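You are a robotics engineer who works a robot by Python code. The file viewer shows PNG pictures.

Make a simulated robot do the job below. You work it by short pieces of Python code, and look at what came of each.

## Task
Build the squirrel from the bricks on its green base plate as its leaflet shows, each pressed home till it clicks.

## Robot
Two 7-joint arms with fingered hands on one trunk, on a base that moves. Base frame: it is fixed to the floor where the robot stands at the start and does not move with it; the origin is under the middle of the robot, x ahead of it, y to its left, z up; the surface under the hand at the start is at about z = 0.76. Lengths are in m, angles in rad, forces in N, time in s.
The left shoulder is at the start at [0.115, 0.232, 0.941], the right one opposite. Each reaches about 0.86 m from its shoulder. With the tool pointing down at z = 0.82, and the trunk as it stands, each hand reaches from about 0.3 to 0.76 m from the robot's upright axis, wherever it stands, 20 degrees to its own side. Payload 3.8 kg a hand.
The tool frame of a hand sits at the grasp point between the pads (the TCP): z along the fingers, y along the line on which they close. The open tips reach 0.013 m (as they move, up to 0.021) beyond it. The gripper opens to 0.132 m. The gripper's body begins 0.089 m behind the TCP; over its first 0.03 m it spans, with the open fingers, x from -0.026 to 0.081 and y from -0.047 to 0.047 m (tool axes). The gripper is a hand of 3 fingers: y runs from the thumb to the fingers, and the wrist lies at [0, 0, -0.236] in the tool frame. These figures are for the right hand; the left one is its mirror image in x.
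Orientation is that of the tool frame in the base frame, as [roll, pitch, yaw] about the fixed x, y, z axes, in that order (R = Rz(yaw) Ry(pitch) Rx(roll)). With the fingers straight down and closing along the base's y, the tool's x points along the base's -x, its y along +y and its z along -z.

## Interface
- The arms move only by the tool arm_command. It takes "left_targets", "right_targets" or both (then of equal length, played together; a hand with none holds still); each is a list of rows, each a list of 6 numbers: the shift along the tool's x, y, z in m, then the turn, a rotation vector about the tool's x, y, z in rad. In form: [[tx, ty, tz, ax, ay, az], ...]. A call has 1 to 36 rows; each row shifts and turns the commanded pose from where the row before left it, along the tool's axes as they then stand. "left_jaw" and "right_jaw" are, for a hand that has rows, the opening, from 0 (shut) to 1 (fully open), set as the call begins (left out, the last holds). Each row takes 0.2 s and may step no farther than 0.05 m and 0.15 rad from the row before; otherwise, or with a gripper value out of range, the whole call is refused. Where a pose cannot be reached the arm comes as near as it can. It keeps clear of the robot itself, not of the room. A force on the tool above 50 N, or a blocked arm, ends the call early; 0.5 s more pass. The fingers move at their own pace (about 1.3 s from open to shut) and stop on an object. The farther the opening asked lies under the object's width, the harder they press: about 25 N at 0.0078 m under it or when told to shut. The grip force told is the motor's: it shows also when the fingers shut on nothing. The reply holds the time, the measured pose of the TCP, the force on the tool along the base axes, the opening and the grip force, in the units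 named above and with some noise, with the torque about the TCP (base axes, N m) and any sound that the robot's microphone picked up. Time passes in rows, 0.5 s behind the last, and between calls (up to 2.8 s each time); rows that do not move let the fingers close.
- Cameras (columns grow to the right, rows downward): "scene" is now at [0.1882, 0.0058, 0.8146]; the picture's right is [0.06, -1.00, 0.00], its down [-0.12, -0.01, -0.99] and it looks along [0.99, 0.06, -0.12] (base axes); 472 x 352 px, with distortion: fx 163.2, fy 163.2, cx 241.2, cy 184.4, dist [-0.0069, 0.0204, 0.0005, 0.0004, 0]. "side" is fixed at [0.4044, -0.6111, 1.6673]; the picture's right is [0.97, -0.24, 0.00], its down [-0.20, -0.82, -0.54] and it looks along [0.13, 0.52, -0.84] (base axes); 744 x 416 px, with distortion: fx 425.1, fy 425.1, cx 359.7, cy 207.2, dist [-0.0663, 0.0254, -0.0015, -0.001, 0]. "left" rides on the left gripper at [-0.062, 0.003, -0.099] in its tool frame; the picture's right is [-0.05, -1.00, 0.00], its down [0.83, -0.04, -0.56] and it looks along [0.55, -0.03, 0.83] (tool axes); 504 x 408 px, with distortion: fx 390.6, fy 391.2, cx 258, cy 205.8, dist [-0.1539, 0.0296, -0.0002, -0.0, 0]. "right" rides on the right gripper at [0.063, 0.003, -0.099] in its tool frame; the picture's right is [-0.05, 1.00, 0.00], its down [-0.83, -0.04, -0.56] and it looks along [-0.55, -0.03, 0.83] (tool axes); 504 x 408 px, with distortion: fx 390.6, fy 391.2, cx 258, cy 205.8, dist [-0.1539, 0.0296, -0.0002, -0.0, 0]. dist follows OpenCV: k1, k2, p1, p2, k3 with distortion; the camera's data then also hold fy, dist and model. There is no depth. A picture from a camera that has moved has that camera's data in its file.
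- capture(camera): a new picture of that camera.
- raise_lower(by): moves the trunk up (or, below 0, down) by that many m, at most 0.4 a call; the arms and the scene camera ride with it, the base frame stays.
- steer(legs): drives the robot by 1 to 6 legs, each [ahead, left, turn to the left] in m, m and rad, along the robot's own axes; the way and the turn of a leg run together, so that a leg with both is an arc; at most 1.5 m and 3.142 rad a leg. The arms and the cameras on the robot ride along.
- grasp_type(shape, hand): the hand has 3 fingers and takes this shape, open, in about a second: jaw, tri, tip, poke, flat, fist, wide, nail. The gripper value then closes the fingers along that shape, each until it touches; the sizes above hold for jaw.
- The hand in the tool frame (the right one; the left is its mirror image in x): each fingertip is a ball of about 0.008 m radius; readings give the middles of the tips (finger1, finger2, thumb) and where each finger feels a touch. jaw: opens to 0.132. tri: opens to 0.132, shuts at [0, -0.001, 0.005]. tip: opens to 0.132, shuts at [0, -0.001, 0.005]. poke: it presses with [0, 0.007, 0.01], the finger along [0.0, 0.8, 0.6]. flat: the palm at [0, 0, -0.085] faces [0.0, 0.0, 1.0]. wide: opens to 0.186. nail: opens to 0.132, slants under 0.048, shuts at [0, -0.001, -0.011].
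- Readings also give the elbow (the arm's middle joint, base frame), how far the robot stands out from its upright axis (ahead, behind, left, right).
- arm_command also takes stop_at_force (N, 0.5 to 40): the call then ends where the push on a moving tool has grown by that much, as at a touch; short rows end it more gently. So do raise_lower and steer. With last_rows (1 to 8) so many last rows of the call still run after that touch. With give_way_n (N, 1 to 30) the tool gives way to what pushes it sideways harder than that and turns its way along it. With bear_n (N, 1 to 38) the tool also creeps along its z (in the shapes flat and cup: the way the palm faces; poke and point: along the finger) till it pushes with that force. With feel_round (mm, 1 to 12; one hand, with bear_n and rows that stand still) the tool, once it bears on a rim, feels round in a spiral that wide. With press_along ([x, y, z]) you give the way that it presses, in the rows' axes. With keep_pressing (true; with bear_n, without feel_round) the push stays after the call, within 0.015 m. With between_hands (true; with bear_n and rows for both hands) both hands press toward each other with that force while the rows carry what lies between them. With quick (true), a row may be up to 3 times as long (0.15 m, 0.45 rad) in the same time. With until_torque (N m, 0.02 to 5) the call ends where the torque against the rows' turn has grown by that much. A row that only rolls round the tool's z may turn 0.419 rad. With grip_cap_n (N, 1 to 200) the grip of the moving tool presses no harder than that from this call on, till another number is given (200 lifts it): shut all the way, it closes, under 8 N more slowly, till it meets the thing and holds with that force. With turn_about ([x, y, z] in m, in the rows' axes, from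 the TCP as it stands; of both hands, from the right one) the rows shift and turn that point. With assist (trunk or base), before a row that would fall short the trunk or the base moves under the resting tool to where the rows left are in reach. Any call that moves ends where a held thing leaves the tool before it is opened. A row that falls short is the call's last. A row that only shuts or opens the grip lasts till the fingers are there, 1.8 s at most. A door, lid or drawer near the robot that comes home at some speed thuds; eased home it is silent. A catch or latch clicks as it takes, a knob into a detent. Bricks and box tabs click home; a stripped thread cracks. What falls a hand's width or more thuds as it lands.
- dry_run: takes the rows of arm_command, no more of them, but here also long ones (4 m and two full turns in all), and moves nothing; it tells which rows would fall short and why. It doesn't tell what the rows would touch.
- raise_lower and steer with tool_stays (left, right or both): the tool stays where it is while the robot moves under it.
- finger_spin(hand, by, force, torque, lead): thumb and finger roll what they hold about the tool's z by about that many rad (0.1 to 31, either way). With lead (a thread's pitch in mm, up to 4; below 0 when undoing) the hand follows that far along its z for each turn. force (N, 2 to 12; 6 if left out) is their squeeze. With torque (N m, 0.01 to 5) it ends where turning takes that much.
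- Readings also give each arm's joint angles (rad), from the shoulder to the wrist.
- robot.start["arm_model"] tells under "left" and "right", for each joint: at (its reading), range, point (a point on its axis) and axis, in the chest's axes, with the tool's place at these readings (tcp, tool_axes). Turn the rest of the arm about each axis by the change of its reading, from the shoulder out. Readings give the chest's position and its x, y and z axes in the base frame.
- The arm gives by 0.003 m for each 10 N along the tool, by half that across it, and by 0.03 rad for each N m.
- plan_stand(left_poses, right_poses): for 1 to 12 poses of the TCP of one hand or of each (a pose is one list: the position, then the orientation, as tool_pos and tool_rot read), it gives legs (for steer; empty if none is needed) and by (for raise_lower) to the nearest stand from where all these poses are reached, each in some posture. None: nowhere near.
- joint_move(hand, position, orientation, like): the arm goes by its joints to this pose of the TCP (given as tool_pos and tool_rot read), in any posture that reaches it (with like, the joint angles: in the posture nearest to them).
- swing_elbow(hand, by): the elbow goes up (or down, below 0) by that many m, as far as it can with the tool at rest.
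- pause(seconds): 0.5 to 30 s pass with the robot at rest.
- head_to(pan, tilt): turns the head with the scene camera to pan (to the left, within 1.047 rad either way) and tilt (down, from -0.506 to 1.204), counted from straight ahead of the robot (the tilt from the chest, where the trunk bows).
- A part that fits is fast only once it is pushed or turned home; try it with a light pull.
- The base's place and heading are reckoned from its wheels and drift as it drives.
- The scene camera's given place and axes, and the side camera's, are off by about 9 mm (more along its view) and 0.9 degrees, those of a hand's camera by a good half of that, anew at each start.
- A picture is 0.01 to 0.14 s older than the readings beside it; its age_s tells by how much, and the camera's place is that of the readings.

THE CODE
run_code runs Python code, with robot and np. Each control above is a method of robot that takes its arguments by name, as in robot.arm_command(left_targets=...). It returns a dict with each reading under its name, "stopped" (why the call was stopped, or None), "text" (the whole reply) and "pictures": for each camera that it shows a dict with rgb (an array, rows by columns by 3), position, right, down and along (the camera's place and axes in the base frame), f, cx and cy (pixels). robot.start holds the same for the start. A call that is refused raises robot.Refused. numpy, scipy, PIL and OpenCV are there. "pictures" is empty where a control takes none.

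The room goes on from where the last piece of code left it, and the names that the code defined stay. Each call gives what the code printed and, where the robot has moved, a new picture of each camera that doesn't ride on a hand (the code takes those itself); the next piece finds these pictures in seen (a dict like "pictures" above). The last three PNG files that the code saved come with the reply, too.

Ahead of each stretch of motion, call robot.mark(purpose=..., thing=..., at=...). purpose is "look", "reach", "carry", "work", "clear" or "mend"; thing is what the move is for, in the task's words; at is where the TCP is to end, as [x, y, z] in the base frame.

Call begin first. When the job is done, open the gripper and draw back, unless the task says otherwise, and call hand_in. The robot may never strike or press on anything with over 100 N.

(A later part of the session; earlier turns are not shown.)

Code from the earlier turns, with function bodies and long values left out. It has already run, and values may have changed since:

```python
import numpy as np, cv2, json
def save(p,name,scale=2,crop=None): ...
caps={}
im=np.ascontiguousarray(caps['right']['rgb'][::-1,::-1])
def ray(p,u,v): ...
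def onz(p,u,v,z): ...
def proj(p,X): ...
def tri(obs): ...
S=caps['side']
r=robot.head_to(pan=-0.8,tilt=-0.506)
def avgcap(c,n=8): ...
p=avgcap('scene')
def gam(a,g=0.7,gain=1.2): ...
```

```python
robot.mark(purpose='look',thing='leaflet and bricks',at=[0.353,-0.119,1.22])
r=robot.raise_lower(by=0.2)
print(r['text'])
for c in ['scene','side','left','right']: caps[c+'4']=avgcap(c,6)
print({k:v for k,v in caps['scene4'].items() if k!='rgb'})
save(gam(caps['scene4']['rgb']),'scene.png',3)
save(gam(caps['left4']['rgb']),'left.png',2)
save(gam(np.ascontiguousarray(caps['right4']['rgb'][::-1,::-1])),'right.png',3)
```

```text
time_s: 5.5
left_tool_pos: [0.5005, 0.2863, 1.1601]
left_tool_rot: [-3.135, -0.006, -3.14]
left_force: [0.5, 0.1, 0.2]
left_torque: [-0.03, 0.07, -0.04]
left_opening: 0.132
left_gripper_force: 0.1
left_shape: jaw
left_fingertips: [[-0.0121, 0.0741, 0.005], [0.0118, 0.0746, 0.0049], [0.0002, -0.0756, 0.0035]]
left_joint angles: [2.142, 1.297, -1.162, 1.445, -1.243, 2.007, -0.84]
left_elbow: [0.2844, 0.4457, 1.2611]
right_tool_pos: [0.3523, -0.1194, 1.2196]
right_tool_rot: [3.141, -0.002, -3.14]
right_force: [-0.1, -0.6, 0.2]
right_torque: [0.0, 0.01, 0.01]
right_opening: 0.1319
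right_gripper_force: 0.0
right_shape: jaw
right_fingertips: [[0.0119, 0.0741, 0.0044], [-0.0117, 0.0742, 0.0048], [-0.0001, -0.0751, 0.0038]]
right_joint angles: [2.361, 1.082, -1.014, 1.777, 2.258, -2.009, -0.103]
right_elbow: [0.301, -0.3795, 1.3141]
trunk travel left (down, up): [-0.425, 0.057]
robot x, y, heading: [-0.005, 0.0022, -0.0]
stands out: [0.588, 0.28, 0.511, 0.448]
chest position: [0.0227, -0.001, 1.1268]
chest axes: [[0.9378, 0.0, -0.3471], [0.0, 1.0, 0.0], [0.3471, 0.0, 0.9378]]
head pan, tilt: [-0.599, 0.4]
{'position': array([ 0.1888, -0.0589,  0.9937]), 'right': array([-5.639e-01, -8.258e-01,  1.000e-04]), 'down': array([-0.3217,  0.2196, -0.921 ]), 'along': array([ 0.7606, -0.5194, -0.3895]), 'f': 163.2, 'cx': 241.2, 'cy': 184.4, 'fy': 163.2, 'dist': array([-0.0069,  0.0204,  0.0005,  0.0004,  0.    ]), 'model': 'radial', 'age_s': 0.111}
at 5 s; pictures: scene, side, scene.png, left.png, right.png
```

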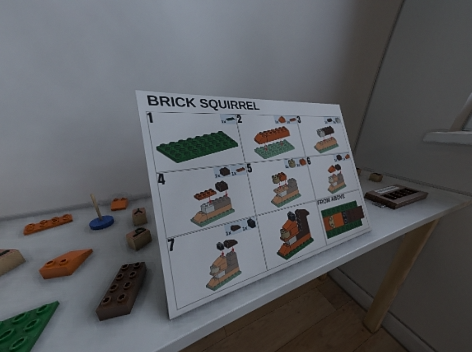

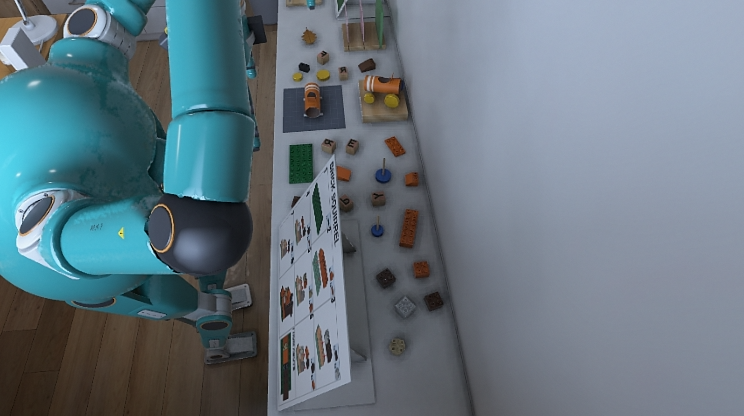

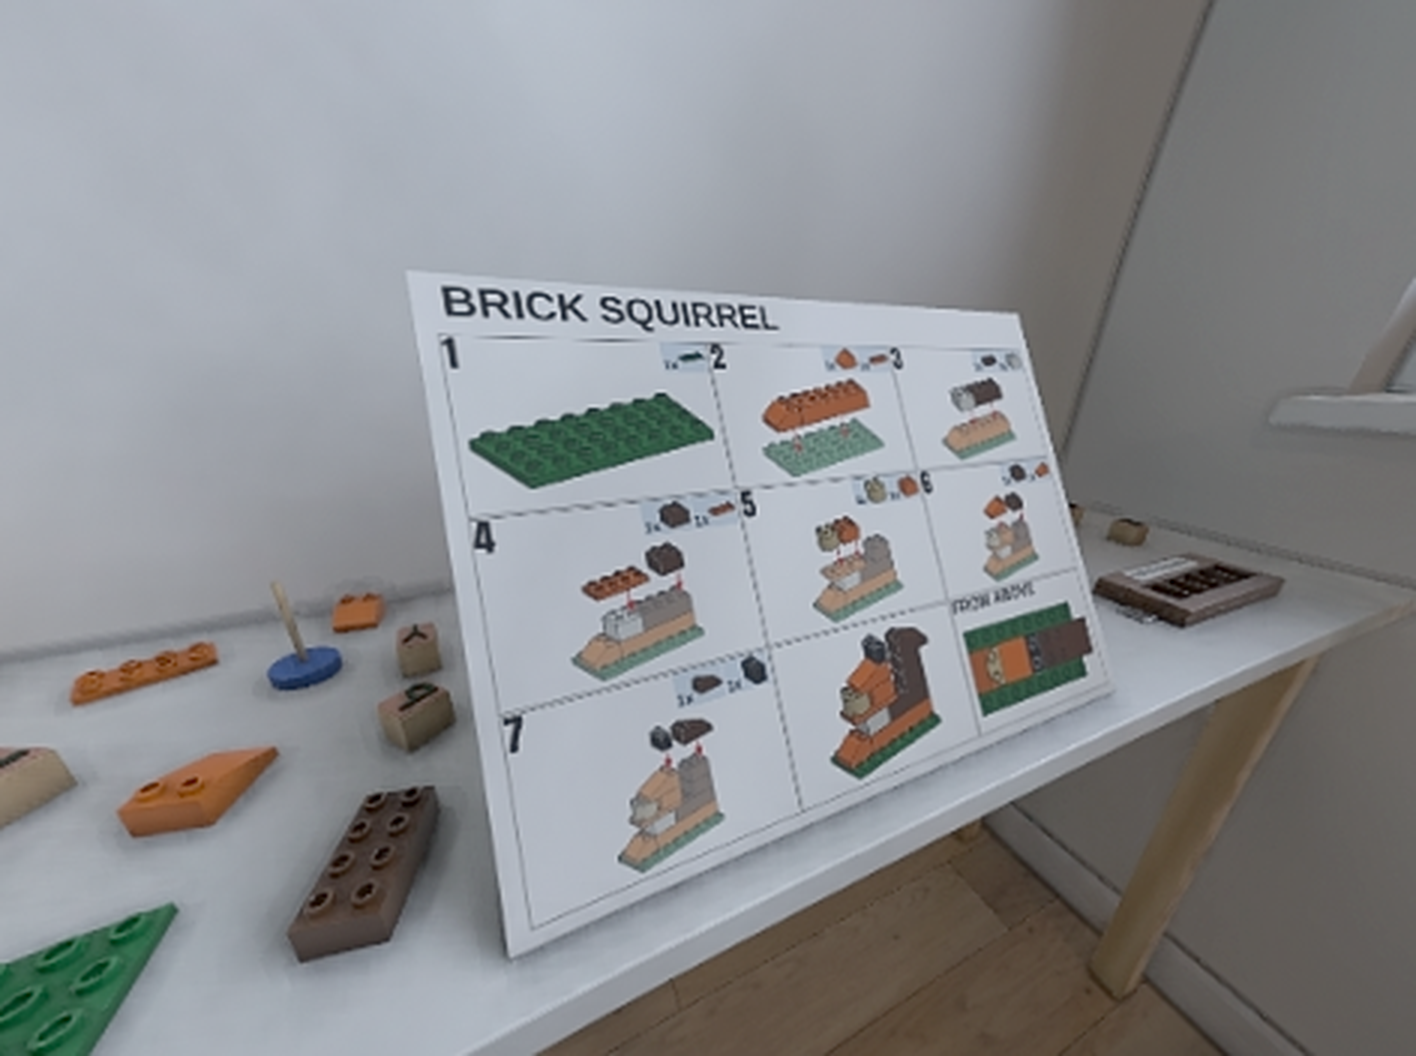

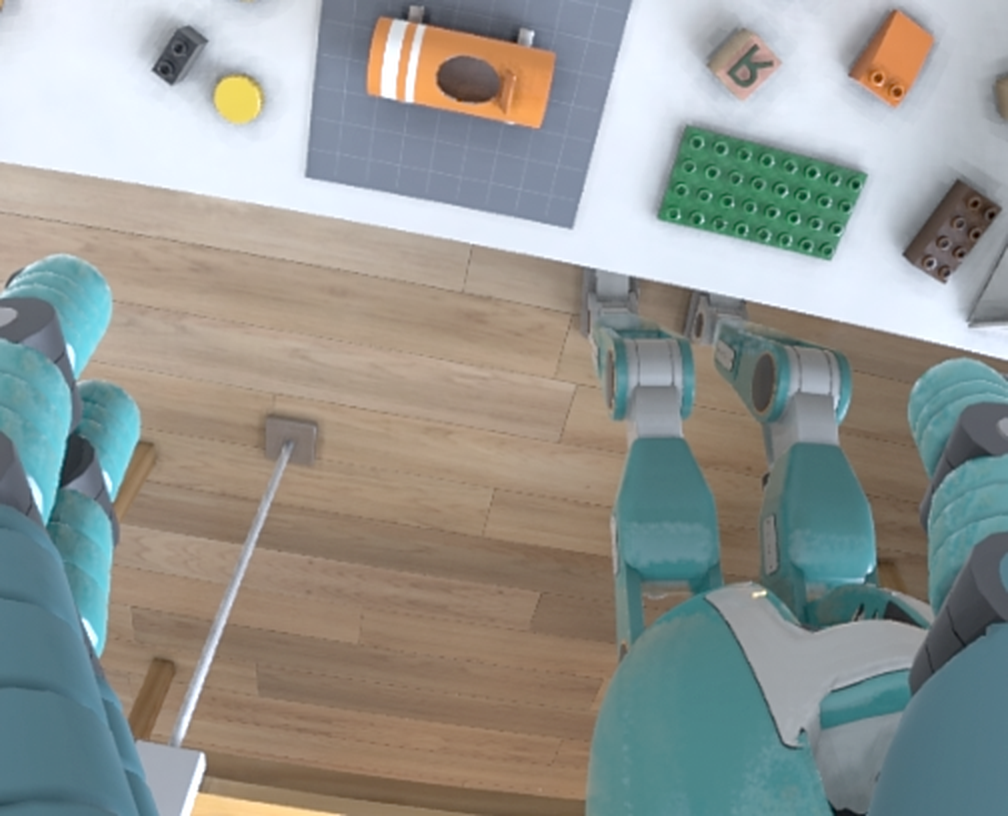

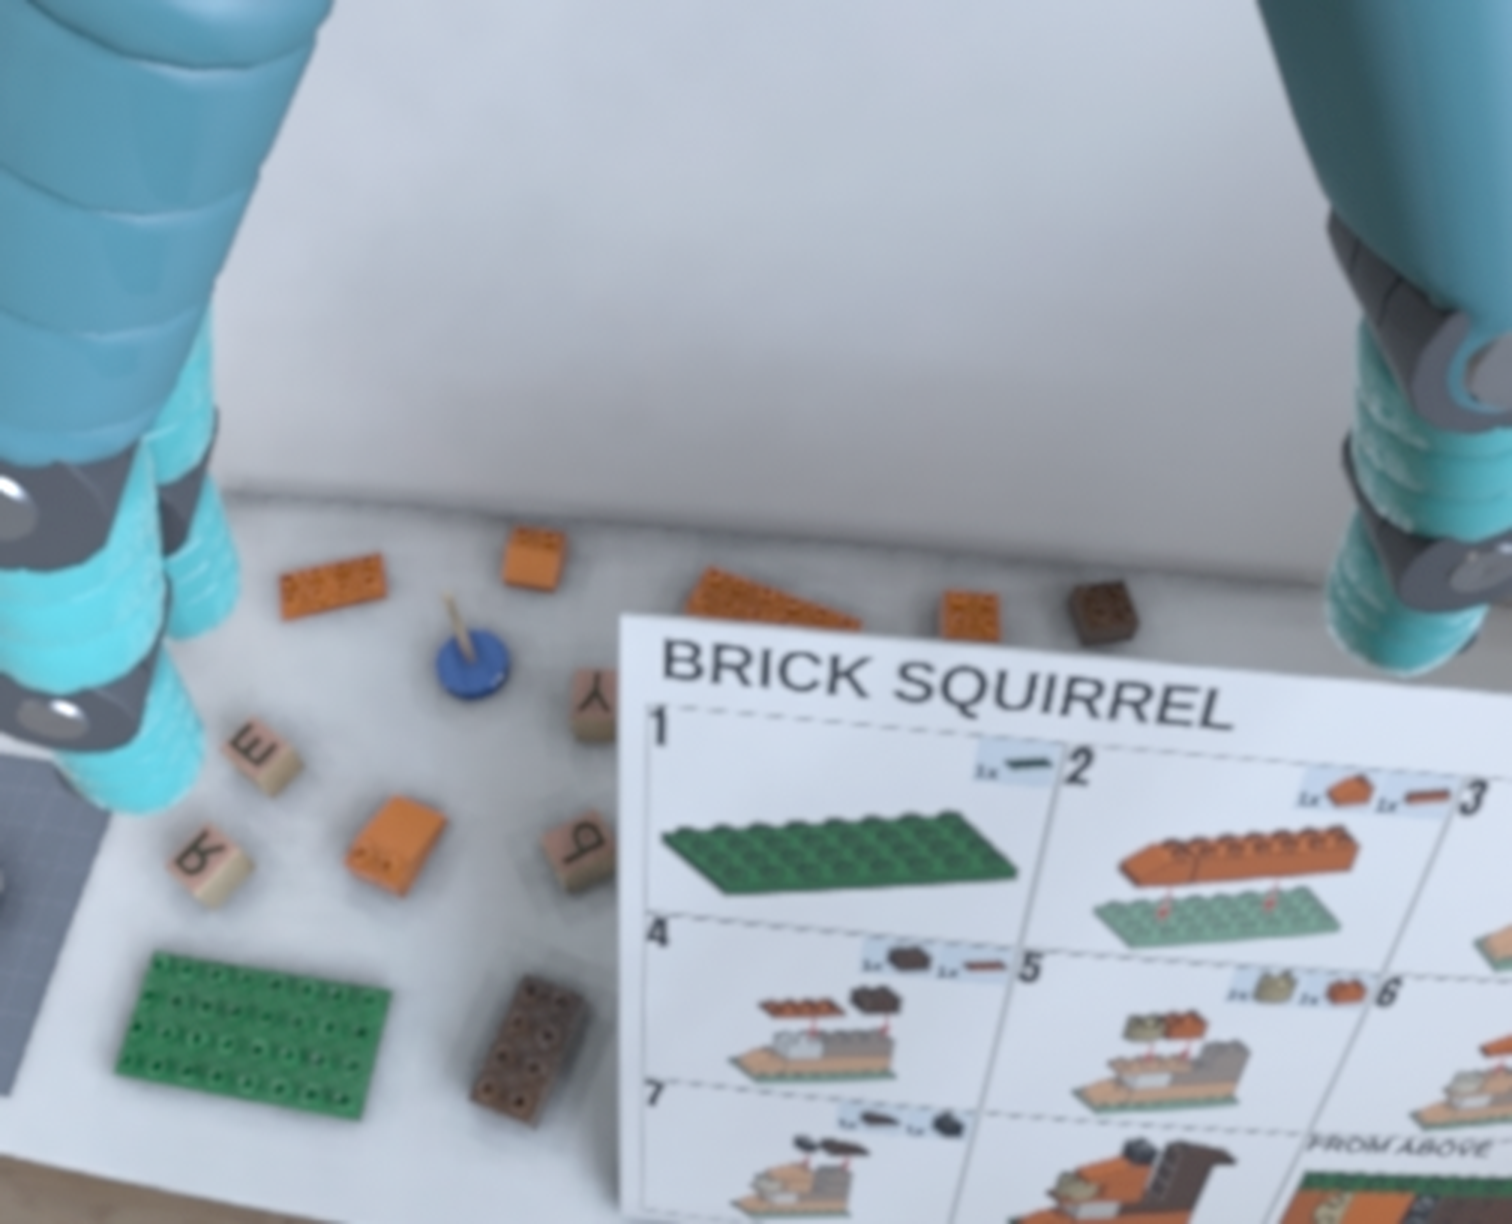

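```python
S4=caps['side4'];C4=caps['scene4'];R4=caps['right4'];L4=caps['left4'];R0=caps['right'];C0=caps['scene'];C3=caps['scene3']
def q3(u,v): return ((u+.5)/3-.5,(v+.5)/3-.5)
def rq3(u,v): return (503-((u+.5)/3-.5),407-((v+.5)/3-.5))
def q5(u,v,y0=0): return (260+(u+.5)/5-.5,y0+(v+.5)/5-.5)
TL=tri([(S4,*q5(372,772)),(C4,*q3(407,270)),(R4,*rq3(621,615)),(R0,*rq3(528,-2)),(C0,*q3(922,98))])
TR=tri([(S4,*q5(454,908,200)),(C4,*q3(1017,313))])
BR=tri([(S4,*q5(95,1055,200)),(C4,*q3(1113,693)),(C3,*q3(1190,392))])
BL=tri([(C4,*q3(510,957)),(C3,*q3(383,427)),(R0,*rq3(560,1157)),(C0,*q3(950,667))])
print(TL,TR,BR,BL)
print(np.linalg.norm(TL-TR),np.linalg.norm(BL-BR),np.linalg.norm(TL-BL),np.linalg.norm(TR-BR))
def rect(p,W=1680,H=1188):
    a,b=np.meshgrid((np.arange(W)+.5)/W,(np.arange(H)+.5)/H)
    X=(1-b)[...,None]*((1-a)[...,None]*TL+a[...,None]*TR)+b[...,None]*((1-a)[...,None]*BL+a[...,None]*BR)
    uv=proj(p,X.reshape(-1,3)).reshape(H,W,2).astype(np.float32)
    return cv2.remap(p['rgb'],uv[...,0],uv[...,1],cv2.INTER_CUBIC)
save(gam(rect(C4)),'a.png',1);save(gam(rect(C3)),'b.png',1);save(gam(rect(R0)),'c.png',1)
```

```text
[ 0.48478744 -0.08694201  1.02356426] [ 0.41843381 -0.49861826  1.01857282] [ 0.27273471 -0.47201929  0.75570152] [ 0.34113093 -0.0597324   0.7615603 ]
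0.41701924276852637 0.41796273265824824 0.3000393775732929 0.30172347951069883
at 5 s; pictures: a.png, b.png, c.png
```

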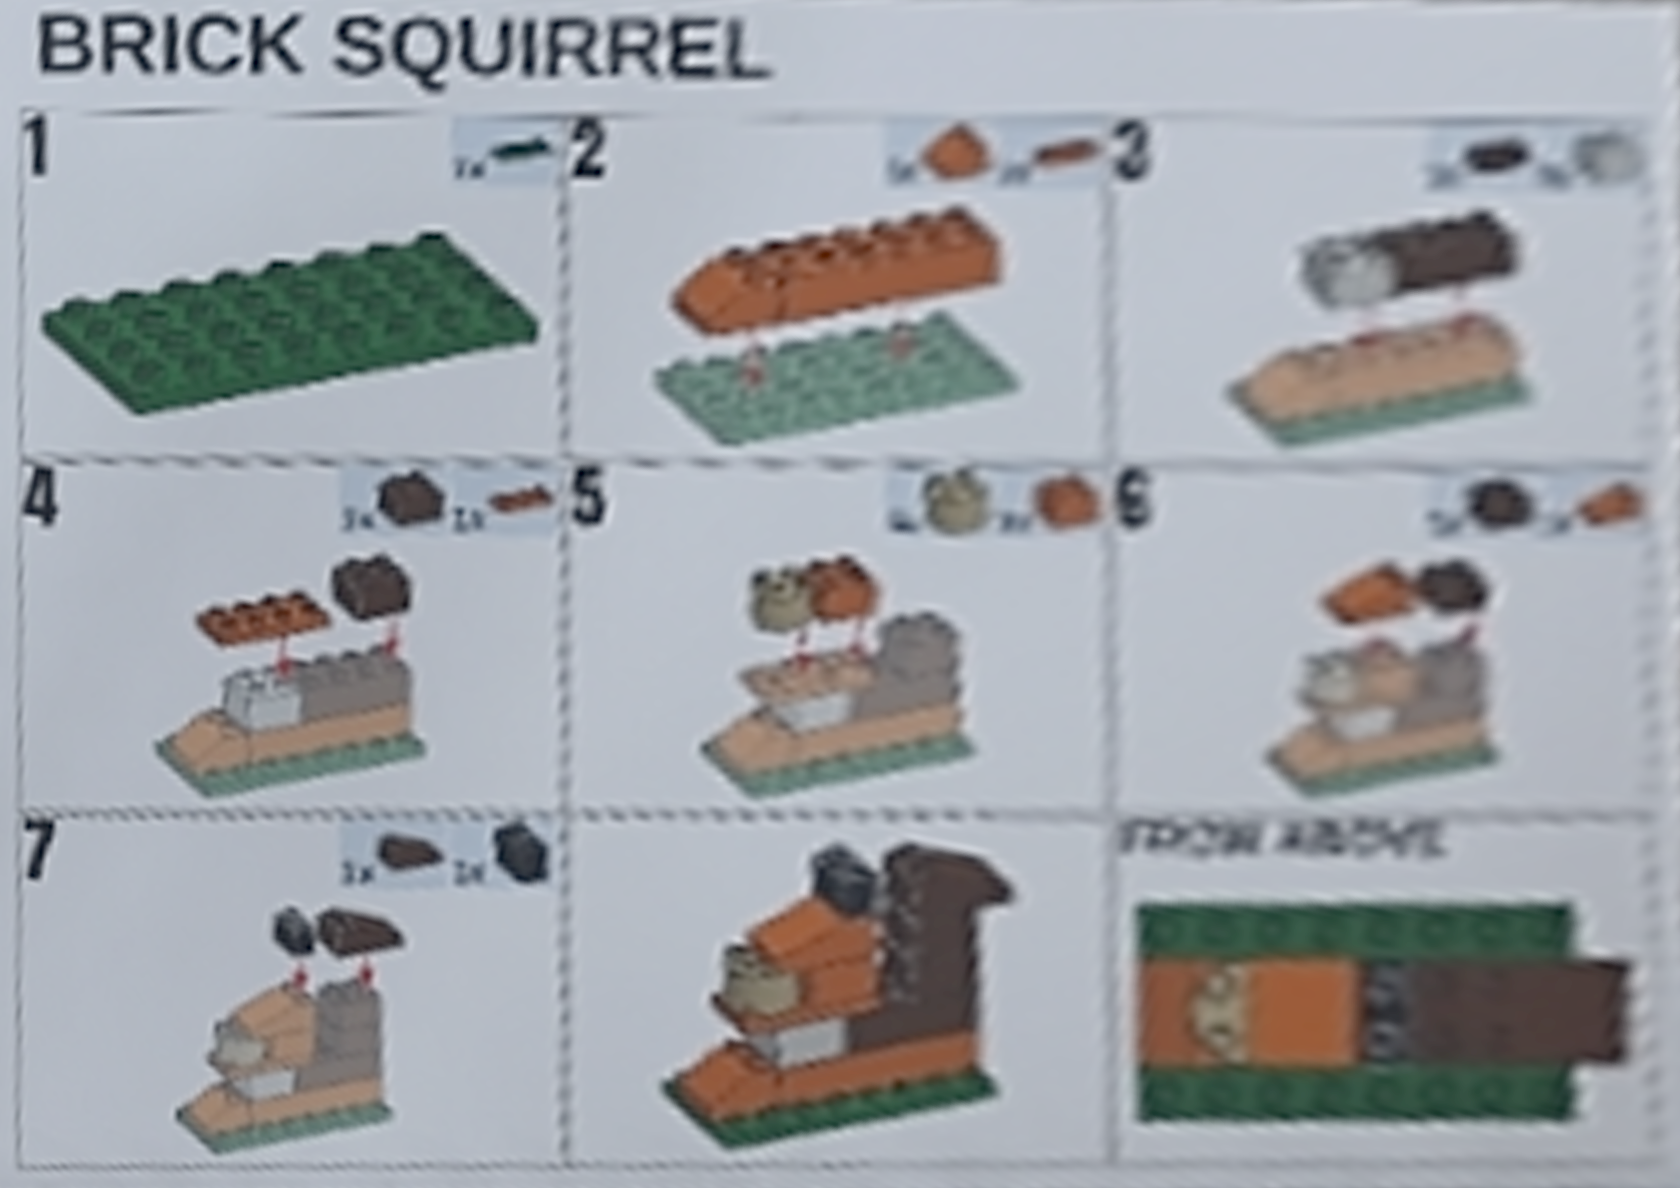

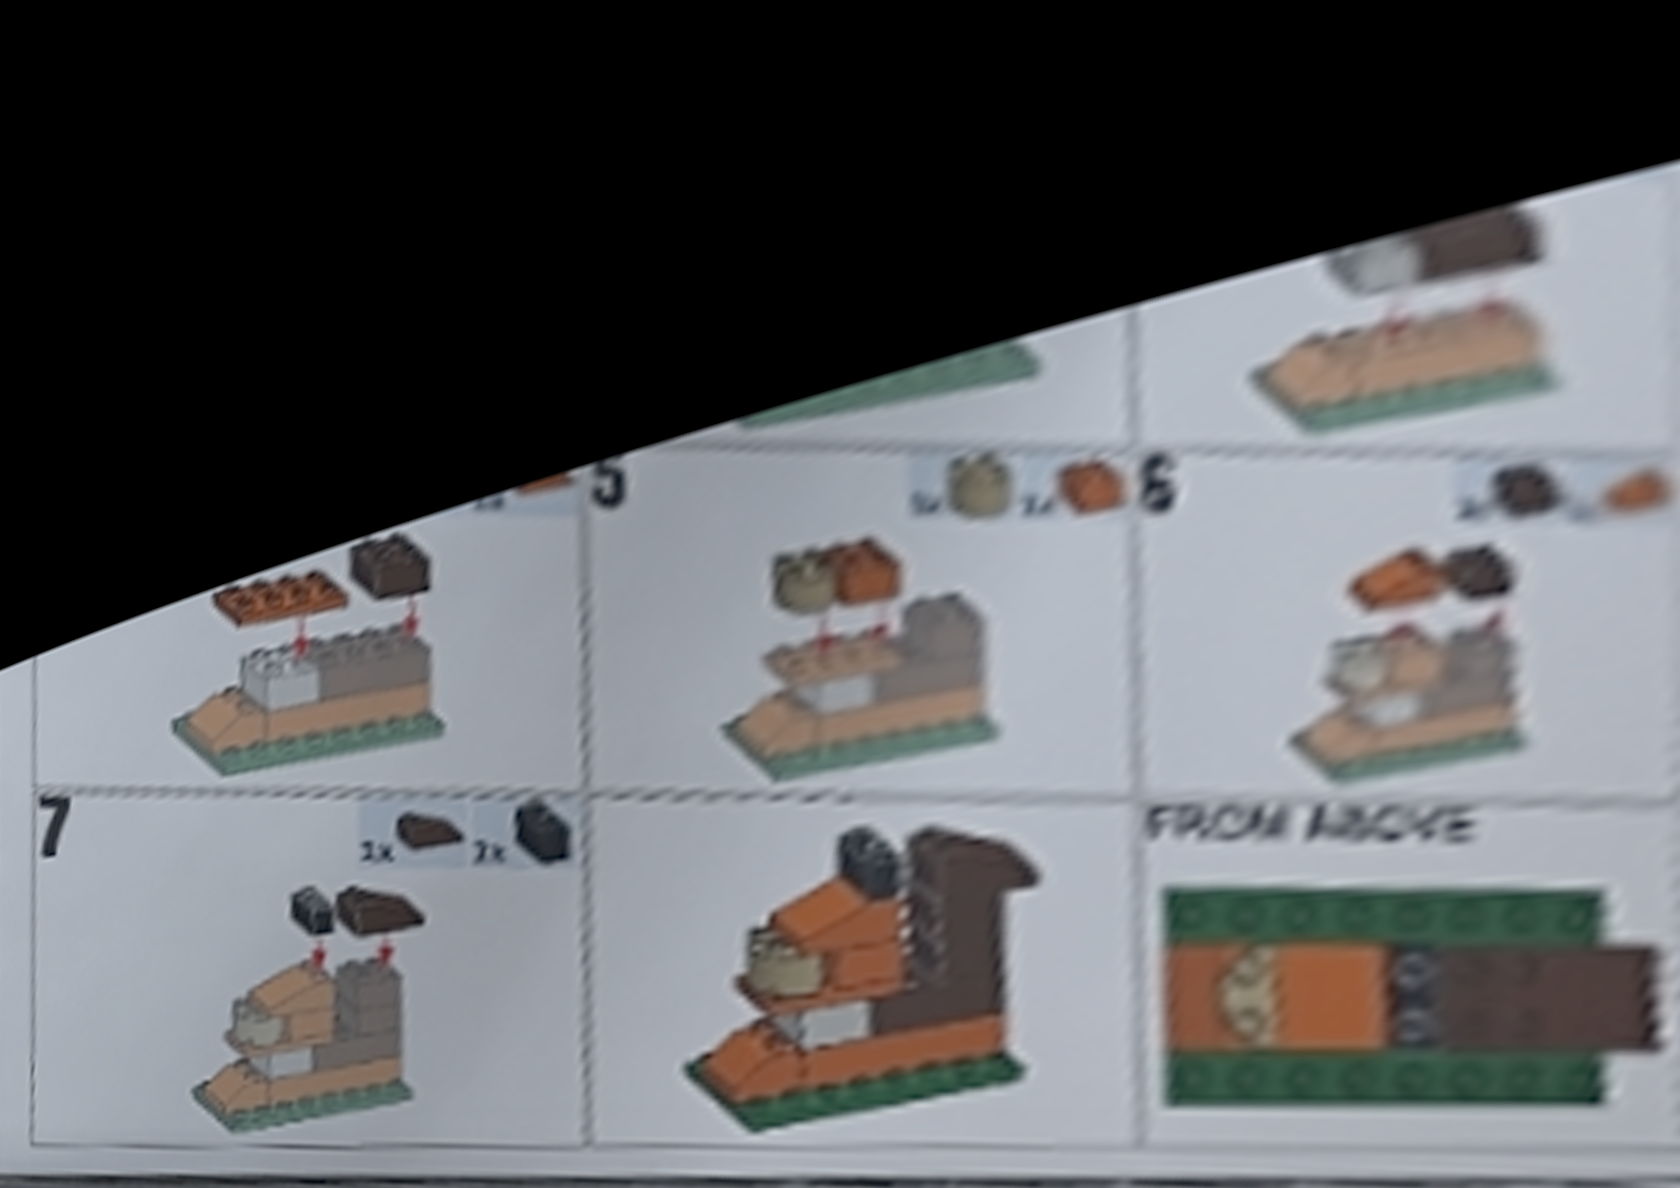

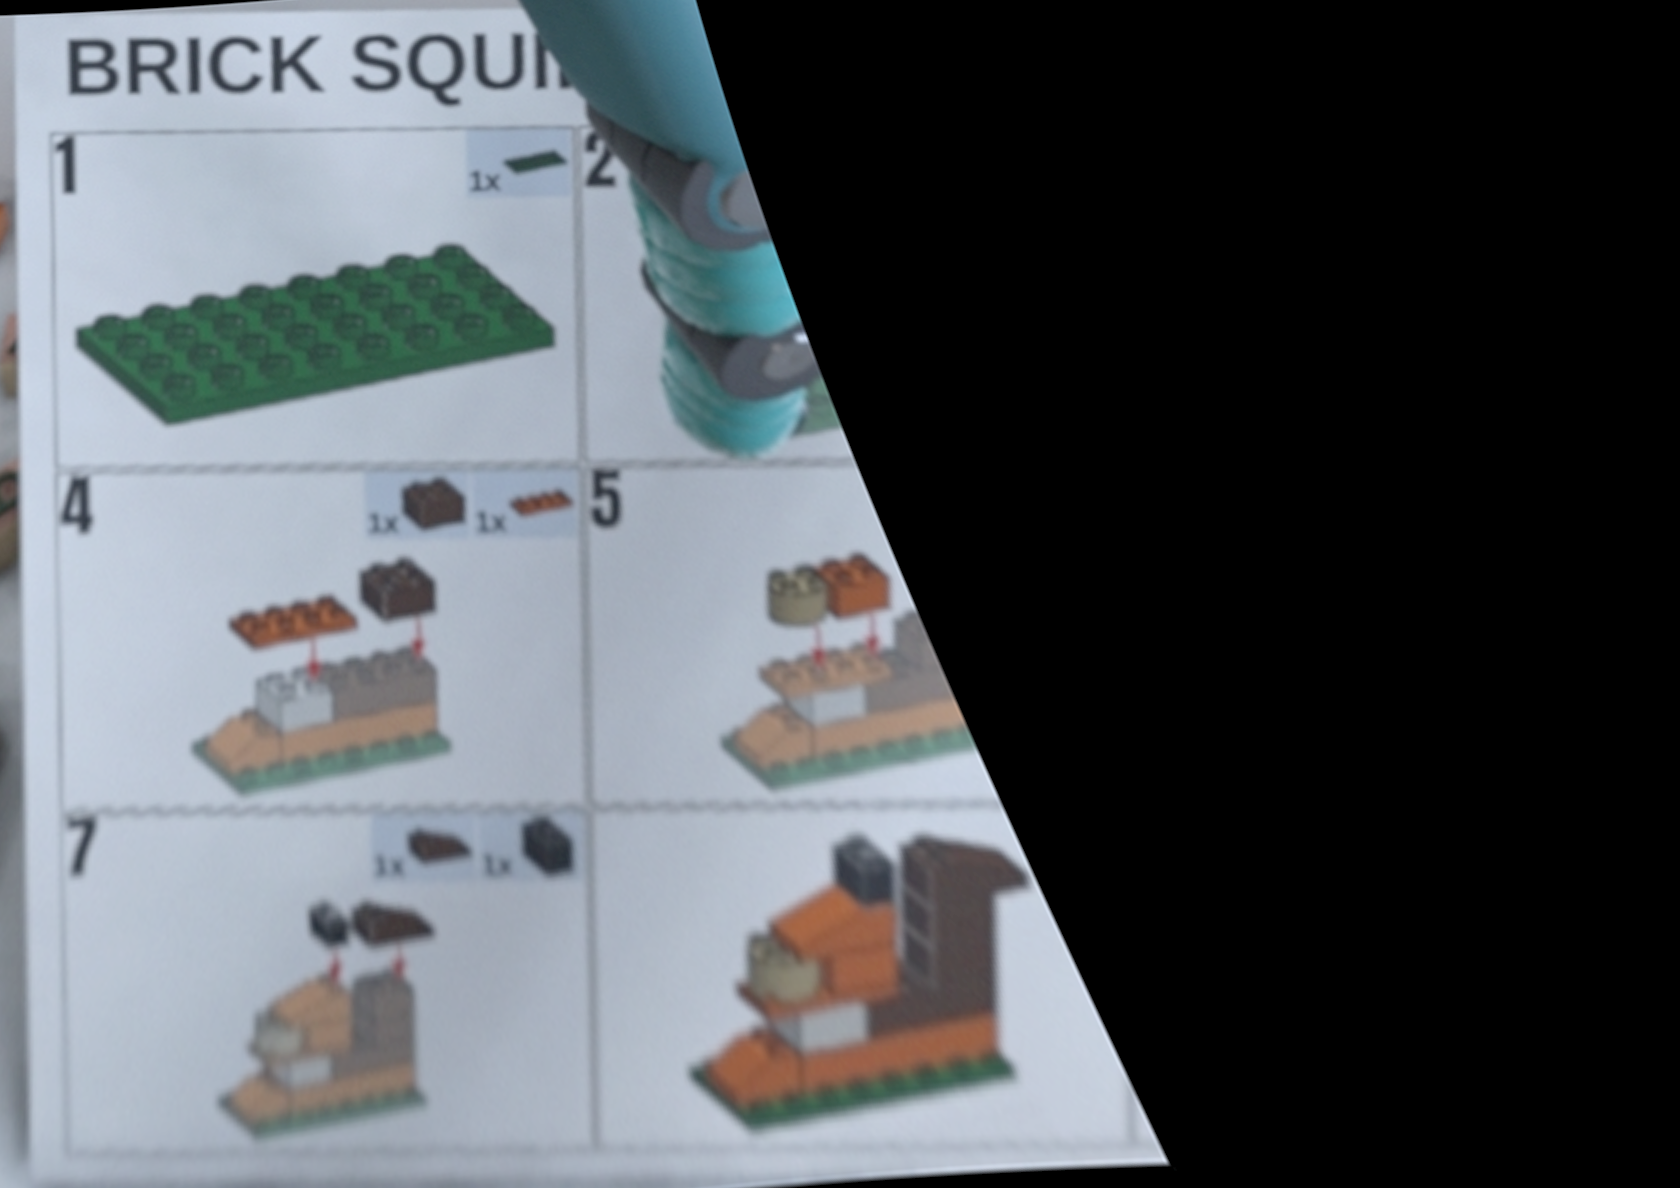

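```python
import time, os
print(os.cpu_count())
def crop(p,c,hw,scale,name,g=True,hh=None):
    hh=hh or hw
    x0=int(c[0]-hw);y0=int(c[1]-hh)
    a=gam(p['rgb']) if g else p['rgb']
    save(a,name,scale,(x0,y0,x0+2*hw,y0+2*hh)); return x0,y0
print(crop(L4,(420,80),84,7,'a.png',False,hh=76))
print(crop(caps['left'],(430,150),74,7,'b.png',False,hh=60))
print(crop(C0,(215,190),110,6,'c.png',True,hh=40))
```

```text
2
(336, 4)
(356, 90)
(105, 150)
at 5 s; pictures: a.png, b.png, c.png
```

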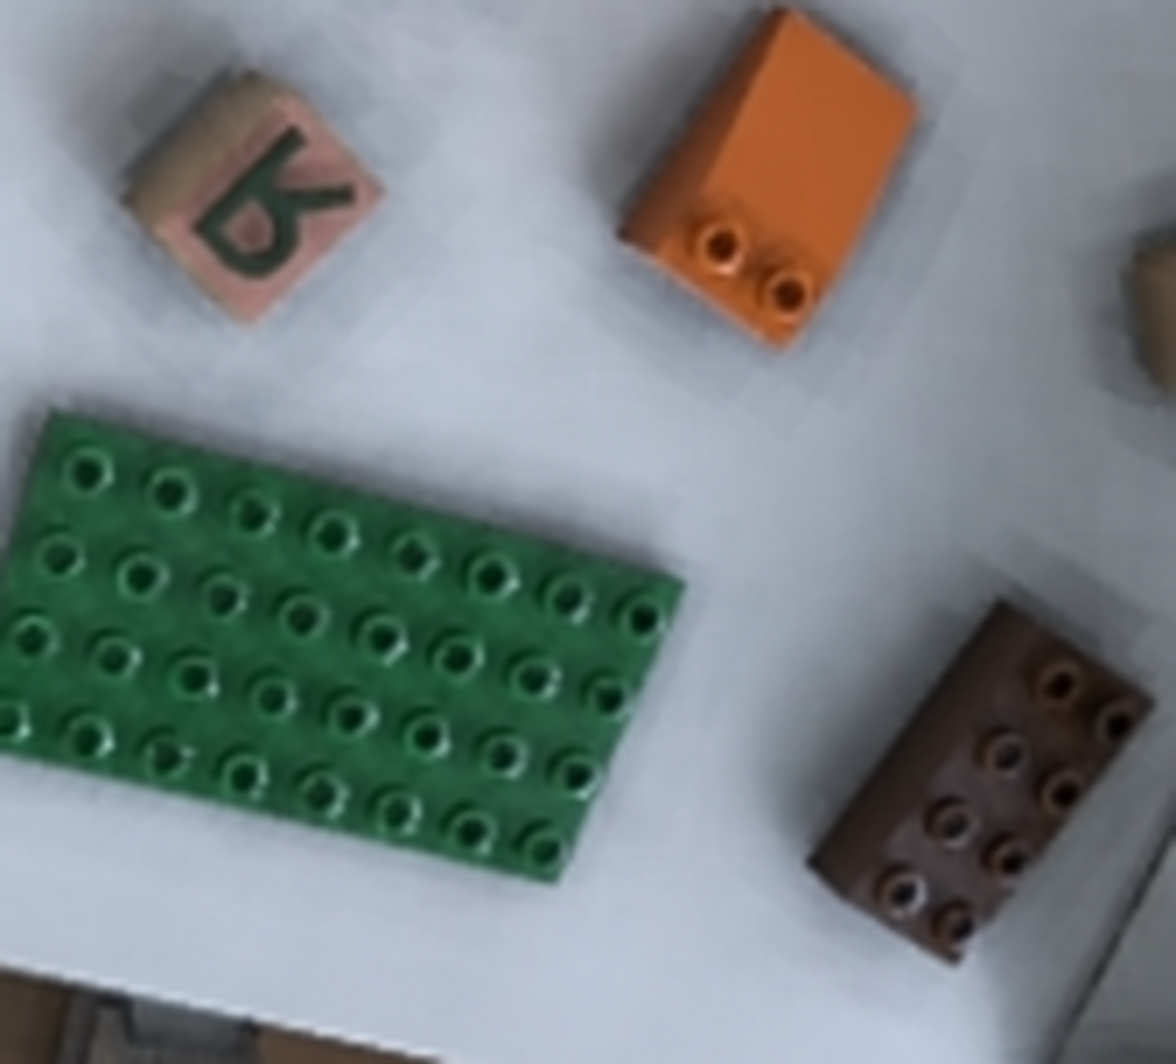

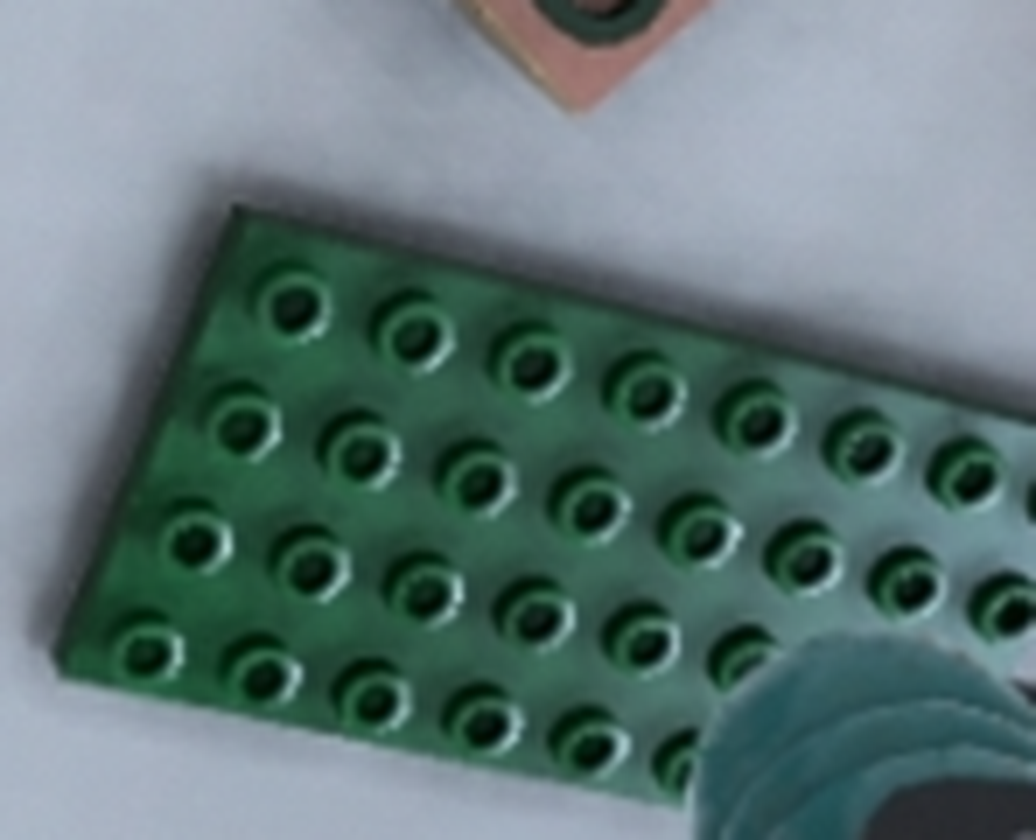

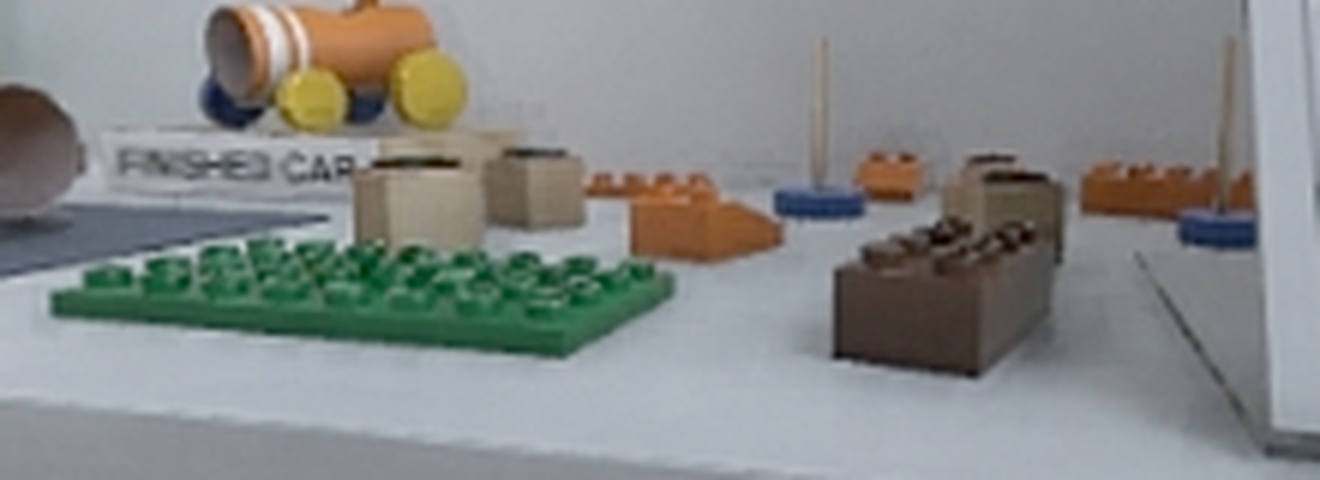

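```python
lib=r'''
import numpy as np, cv2
from PIL import Image
from scipy.spatial.transform import Rotation as Rot
from scipy.spatial import ConvexHull
from scipy.optimize import least_squares
from scipy.ndimage import map_coordinates, gaussian_filter
G=dict(P=0.016,H=0.0192,T=0.0064,hs=0.0036,rs=0.0048,lip=0.0034,gap=0.0001)
def Rz(a): return Rot.from_euler('z',a).as_matrix()
def Tm(R=np.eye(3),t=(0,0,0)):
    M=np.eye(4);M[:3,:3]=R;M[:3,3]=t;return M
def Txy(x,y,z,a): return Tm(Rz(a),(x,y,z))
def ap(M,X): return np.asarray(X)@M[:3,:3].T+M[:3,3]
def T6(v): return Tm(Rot.from_rotvec(v[3:6]).as_matrix(),v[:3])
def v6(M): return np.r_[M[:3,3],Rot.from_matrix(M[:3,:3]).as_rotvec()]
inv=np.linalg.inv
# brick frame: origin bottom centre, x along n studs (slopes: low end at +x), y along m studs
def geom(kind,g=None):
    g=g or G
    t,n,m=kind;P=g['P'];a=n*P/2-g['gap'];b=m*P/2-g['gap'];h=g['T'] if t=='plate' else g['H']
    if t=='round':
        k=24;an=np.arange(k)*2*np.pi/k;ring=np.c_[a*np.cos(an),a*np.sin(an)]
        V=np.r_[np.c_[ring,np.zeros(k)],np.c_[ring,np.full(k,h)]]
        F=[list(range(k))[::-1],list(range(k,2*k))]+[[i,(i+1)%k,k+(i+1)%k,k+i] for i in range(k)]
    else:
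        prof=[(-a,0),(a,0),(a,g['lip']),(-n*P/2+P,h),(-a,h)] if t=='slope' else [(-a,0),(a,0),(a,h),(-a,h)]
        k=len(prof);V=np.array([(x,-b,z) for x,z in prof]+[(x,b,z) for x,z in prof])
        F=[list(range(k)),list(range(k,2*k))[::-1]]+[[i,k+i,k+(i+1)%k,(i+1)%k] for i in range(k)]
    st=np.array([((i-(n-1)/2)*P,(j-(m-1)/2)*P,h) for i in range(1 if t=='slope' else n) for j in range(m)])
    c=V.mean(0);N=[]
    for f in F:
        nn=np.cross(V[f[1]]-V[f[0]],V[f[2]]-V[f[1]]);nn/=np.linalg.norm(nn)
        if nn@(V[f[0]]-c)<0: nn=-nn
        N.append(np.r_[nn,-nn@V[f[0]]])
    E={}
    for fi,f in enumerate(F):
        for i in range(len(f)): E.setdefault(tuple(sorted((f[i],f[(i+1)%len(f)]))),[]).append(fi)
    return dict(V=V,F=F,N=np.array(N),E=E,st=st,h=h,kind=kind)
def camT(p):
    R=np.array([p['right'],p['down'],p['along']],float).T
    u,s,vt=np.linalg.svd(R);return Tm(u@vt,p['position'])
def pj(p,Xc):
    x=Xc[:,0]/Xc[:,2];y=Xc[:,1]/Xc[:,2];k1,k2,p1,p2,k3=p['dist'];r2=x*x+y*y
    g=1+k1*r2+k2*r2*r2+k3*r2**3
    return np.stack([p['f']*(x*g+2*p1*x*y+p2*(r2+2*x*x))+p['cx'],p['fy']*(y*g+p1*(r2+2*y*y)+2*p2*x*y)+p['cy']],1)
def occl(gm,o,X,studs=True):
    # is segment X->o blocked by body/studs (object frame)
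    d=o-X;L=np.linalg.norm(d,axis=1,keepdims=True);d=d/L
    N=gm['N'];num=-(X@N[:,:3].T+N[:,3]+0.00015);den=d@N[:,:3].T
    with np.errstate(all='ignore'): t=num/den
    t0=np.where(den<0,t,-np.inf).max(1);t1=np.where(den>0,t,np.inf).min(1)
    hit=(np.maximum(t0,0)<np.minimum(t1,L[:,0]))
    if studs:
        for k in (0.0004,0.0012,0.002,0.0028,G['hs']-0.0002):
            z=gm['h']+k
            with np.errstate(all='ignore'): t=(z-X[:,2])/d[:,2]
            Q=X+d*t[:,None];dd=np.linalg.norm(Q[:,None,:2]-gm['st'][None,:,:2],axis=2).min(1)
            hit|=(t>0.0003)&(dd<G['rs']+0.0006)
    return hit
def samples(p,Tco,gm,step=3.0,others=(),studs=False):
    # returns list of (i,j,s) edge samples that are visible
    o=inv(Tco)[:3,3];vis=gm['N'][:,:3]@o+gm['N'][:,3]>0;V=gm['V'];out=[]
    uv=pj(p,ap(Tco,V))
    for (i,j),fs in gm['E'].items():
        nv=vis[fs].sum()
        if nv==0: continue
        if nv==2 and gm['N'][fs[0],:3]@gm['N'][fs[1],:3]>0.8: continue
        L=np.linalg.norm(uv[i]-uv[j]);n=int(max(1,min(60,round(L/step))))
        for s in (np.arange(n)+.5)/n:
            if gm['kind'][0]!='round' and L>6 and min(s,1-s)*L<1.8: continue
            out.append((i,j,s,nv))
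    out=np.array(out);I=out[:,0].astype(int);J=out[:,1].astype(int);s=out[:,2:3]
    X=V[I]*(1-s)+V[J]*s;ok=~occl(gm,o,X)
    for (g2,Tc2) in others:
        M=inv(Tc2)@Tco;ok&=~occl(g2,inv(Tc2)[:3,3],ap(M,X))
    Xc=ap(Tco,X);u=pj(p,Xc);u2=pj(p,ap(Tco,X+(V[J]-V[I])*1e-3));t=u2-u;t/=np.linalg.norm(t,axis=1,keepdims=True)+1e-12
    h,w=p['rgb'].shape[:2]
    ok&=(u[:,0]>3)&(u[:,0]<w-4)&(u[:,1]>3)&(u[:,1]<h-4)&(Xc[:,2]>0.02)&(np.hypot(Xc[:,0],Xc[:,1])/np.abs(Xc[:,2])<2.2)
    return dict(I=I[ok],J=J[ok],s=s[ok],u=u[ok],n=np.c_[-t[ok,1],t[ok,0]],nv=out[ok,3],X=X[ok])
def feat(p):
    if '_f' not in p:
        a=p['rgb'].astype(float)
        p['_f']=np.stack([gaussian_filter(a[...,k],0.6) for k in range(3)],-1)
    return p['_f']
def search(p,sm,rng=3.0,thr=3.0,mask=None):
    F=feat(p);ts=np.arange(-rng-0.5,rng+0.51,0.25);u=sm['u'];n=sm['n'];tg=np.c_[n[:,1],-n[:,0]]
    if len(u)==0: return np.zeros(0),np.zeros(0)
    pr=0
    for o in (-1,0,1):
        Q=u[:,None]+ts[None,:,None]*n[:,None]+o*tg[:,None]
        pr=pr+np.stack([map_coordinates(F[...,k],[Q[...,1],Q[...,0]],order=1,mode='nearest') for k in range(3)],-1)/3
    g=np.linalg.norm(pr[:,4:]-pr[:,:-4],axis=2);tt=ts[2:-2]
    g=gaussian_filter(g,(0,1.2),mode='nearest')
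    pk=np.zeros_like(g);pk[:,1:-1]=g[:,1:-1]*((g[:,1:-1]>=g[:,2:])&(g[:,1:-1]>g[:,:-2]))
    k=(pk*np.exp(-0.5*(tt/(rng*0.8))**2)).argmax(1);ar=np.arange(len(u));kk=np.clip(k,1,len(tt)-2)
    a,b,c=g[ar,kk-1],g[ar,kk],g[ar,kk+1];off=tt[kk]+0.25*np.clip(0.5*(a-c)/(a-2*b+c-1e-9),-1,1)
    w=np.clip((pk[ar,k]-thr)/15,0,1)
    m=mask if mask is not None else p.get('mask')
    if m is not None: w=w*(map_coordinates(m.astype(float),[u[:,1],u[:,0]],order=1,mode='nearest')<0.1)
    return off,w
def draw(p,items,box=None,scale=5,g=0.75,gain=1.1,pts=None,margin=12):
    # items: (gm,Tco)
    if box is None:
        uv=np.concatenate([pj(p,ap(T,gm['V'])) for gm,T in items]);h,w=p['rgb'].shape[:2]
        box=(int(max(0,uv[:,0].min()-margin)),int(max(0,uv[:,1].min()-margin)),int(min(w,uv[:,0].max()+margin)),int(min(h,uv[:,1].max()+margin)))
    a=np.clip(255*(p['rgb']/255.*gain)**g,0,255).astype(np.uint8)
    im=np.array(Image.fromarray(a).crop(box).resize((int((box[2]-box[0])*scale),int((box[3]-box[1])*scale)),Image.BICUBIC))
    def dot(uv,col,r=1):
        for q in (uv-np.array(box[:2])+.5)*scale-.5:
            if np.all(np.abs(q)<1e4): cv2.circle(im,(int(round(q[0])),int(round(q[1]))),r,col,-1)
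    for k,(gm,T) in enumerate(items):
        oth=[it for j,it in enumerate(items) if j!=k]
        sm=samples(p,T,gm,step=7/scale,others=oth);dot(sm['u'],(255,255,0),1)
        an=np.arange(14)*2*np.pi/14
        X=np.concatenate([s+np.c_[G['rs']*np.cos(an),G['rs']*np.sin(an),np.full(14,G['hs'])] for s in gm['st']])
        ok=np.ones(len(X),bool)
        for g2,T2 in oth: ok&=~occl(g2,inv(T2)[:3,3],ap(inv(T2)@T,X),False)
        Xc=ap(T,X);ok&=(Xc[:,2]>0.02)&(np.hypot(Xc[:,0],Xc[:,1])/np.abs(Xc[:,2])<2.2)
        dot(pj(p,Xc[ok]),(255,0,255),1)
    if pts is not None: dot(pts,(0,255,255),2)
    return im
def tile(ims,name,W=1500):
    rows=[];cur=[];x=0
    for im in ims:
        if cur and x+im.shape[1]>W: rows.append(cur);cur=[];x=0
        cur.append(im);x+=im.shape[1]+4
    rows.append(cur);Wm=max(sum(i.shape[1]+4 for i in r) for r in rows);out=np.zeros((sum(max(i.shape[0] for i in r)+4 for r in rows),Wm,3),np.uint8);y=0
    for r in rows:
        x=0
        for im in r: out[y:y+im.shape[0],x:x+im.shape[1]]=im;x+=im.shape[1]+4
        y+=max(i.shape[0] for i in r)+4
    Image.fromarray(out).save(name)
'''
open('lib.py','w').write(lib);exec(lib)
L0=caps['left']
def cq(u,v,x0,y0,s): return (x0+(u+.5)/s-.5,y0+(v+.5)/s-.5)
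# plate studs seen by left camera from two heights
a=tri([(L4,*cq(88,468,336,4,7)),(L0,*cq(294,308,356,90,7))]);b=tri([(L4,*cq(568,598,336,4,7)),(L0,*cq(966,476,356,90,7))]);c=tri([(L4,*cq(8,720,336,4,7)),(L0,*cq(147,652,356,90,7))])
print(a,b,c,np.linalg.norm(a-b)/6,np.linalg.norm(a-c)/3)
for p,pts,o in ((L4,[(88,468),(568,598),(8,720)],(336,4,7)),(L0,[(294,308),(966,476),(147,652)],(356,90,7))):
    X=[onz(p,*cq(u,v,*o),0.77) for u,v in pts];print(np.round(X,4),np.linalg.norm(X[0]-X[1])/6,np.linalg.norm(X[0]-X[2])/3)
crop(S4,(365,190),80,7,'a.png',True,hh=65);crop(S4,(400,305),55,10,'b.png',True,hh=55);crop(S4,(335,65),50,10,'c.png',True,hh=40)
```

```text
[0.44022094 0.16442916 0.75724801] [0.42411257 0.06705725 0.75772675] [0.38979463 0.17150765 0.754715  ] 0.01644941488216121 0.016994554234433065
[[0.443  0.1679 0.77  ]
 [0.4267 0.073  0.77  ]
 [0.3949 0.1753 0.77  ]] 0.01605165495555153 0.01623929202234525
[[0.4457 0.1694 0.77  ]
 [0.4306 0.0755 0.77  ]
 [0.3986 0.1771 0.77  ]] 0.01583880757249417 0.015909955320745725
at 5 s; pictures: a.png, b.png, c.png
```

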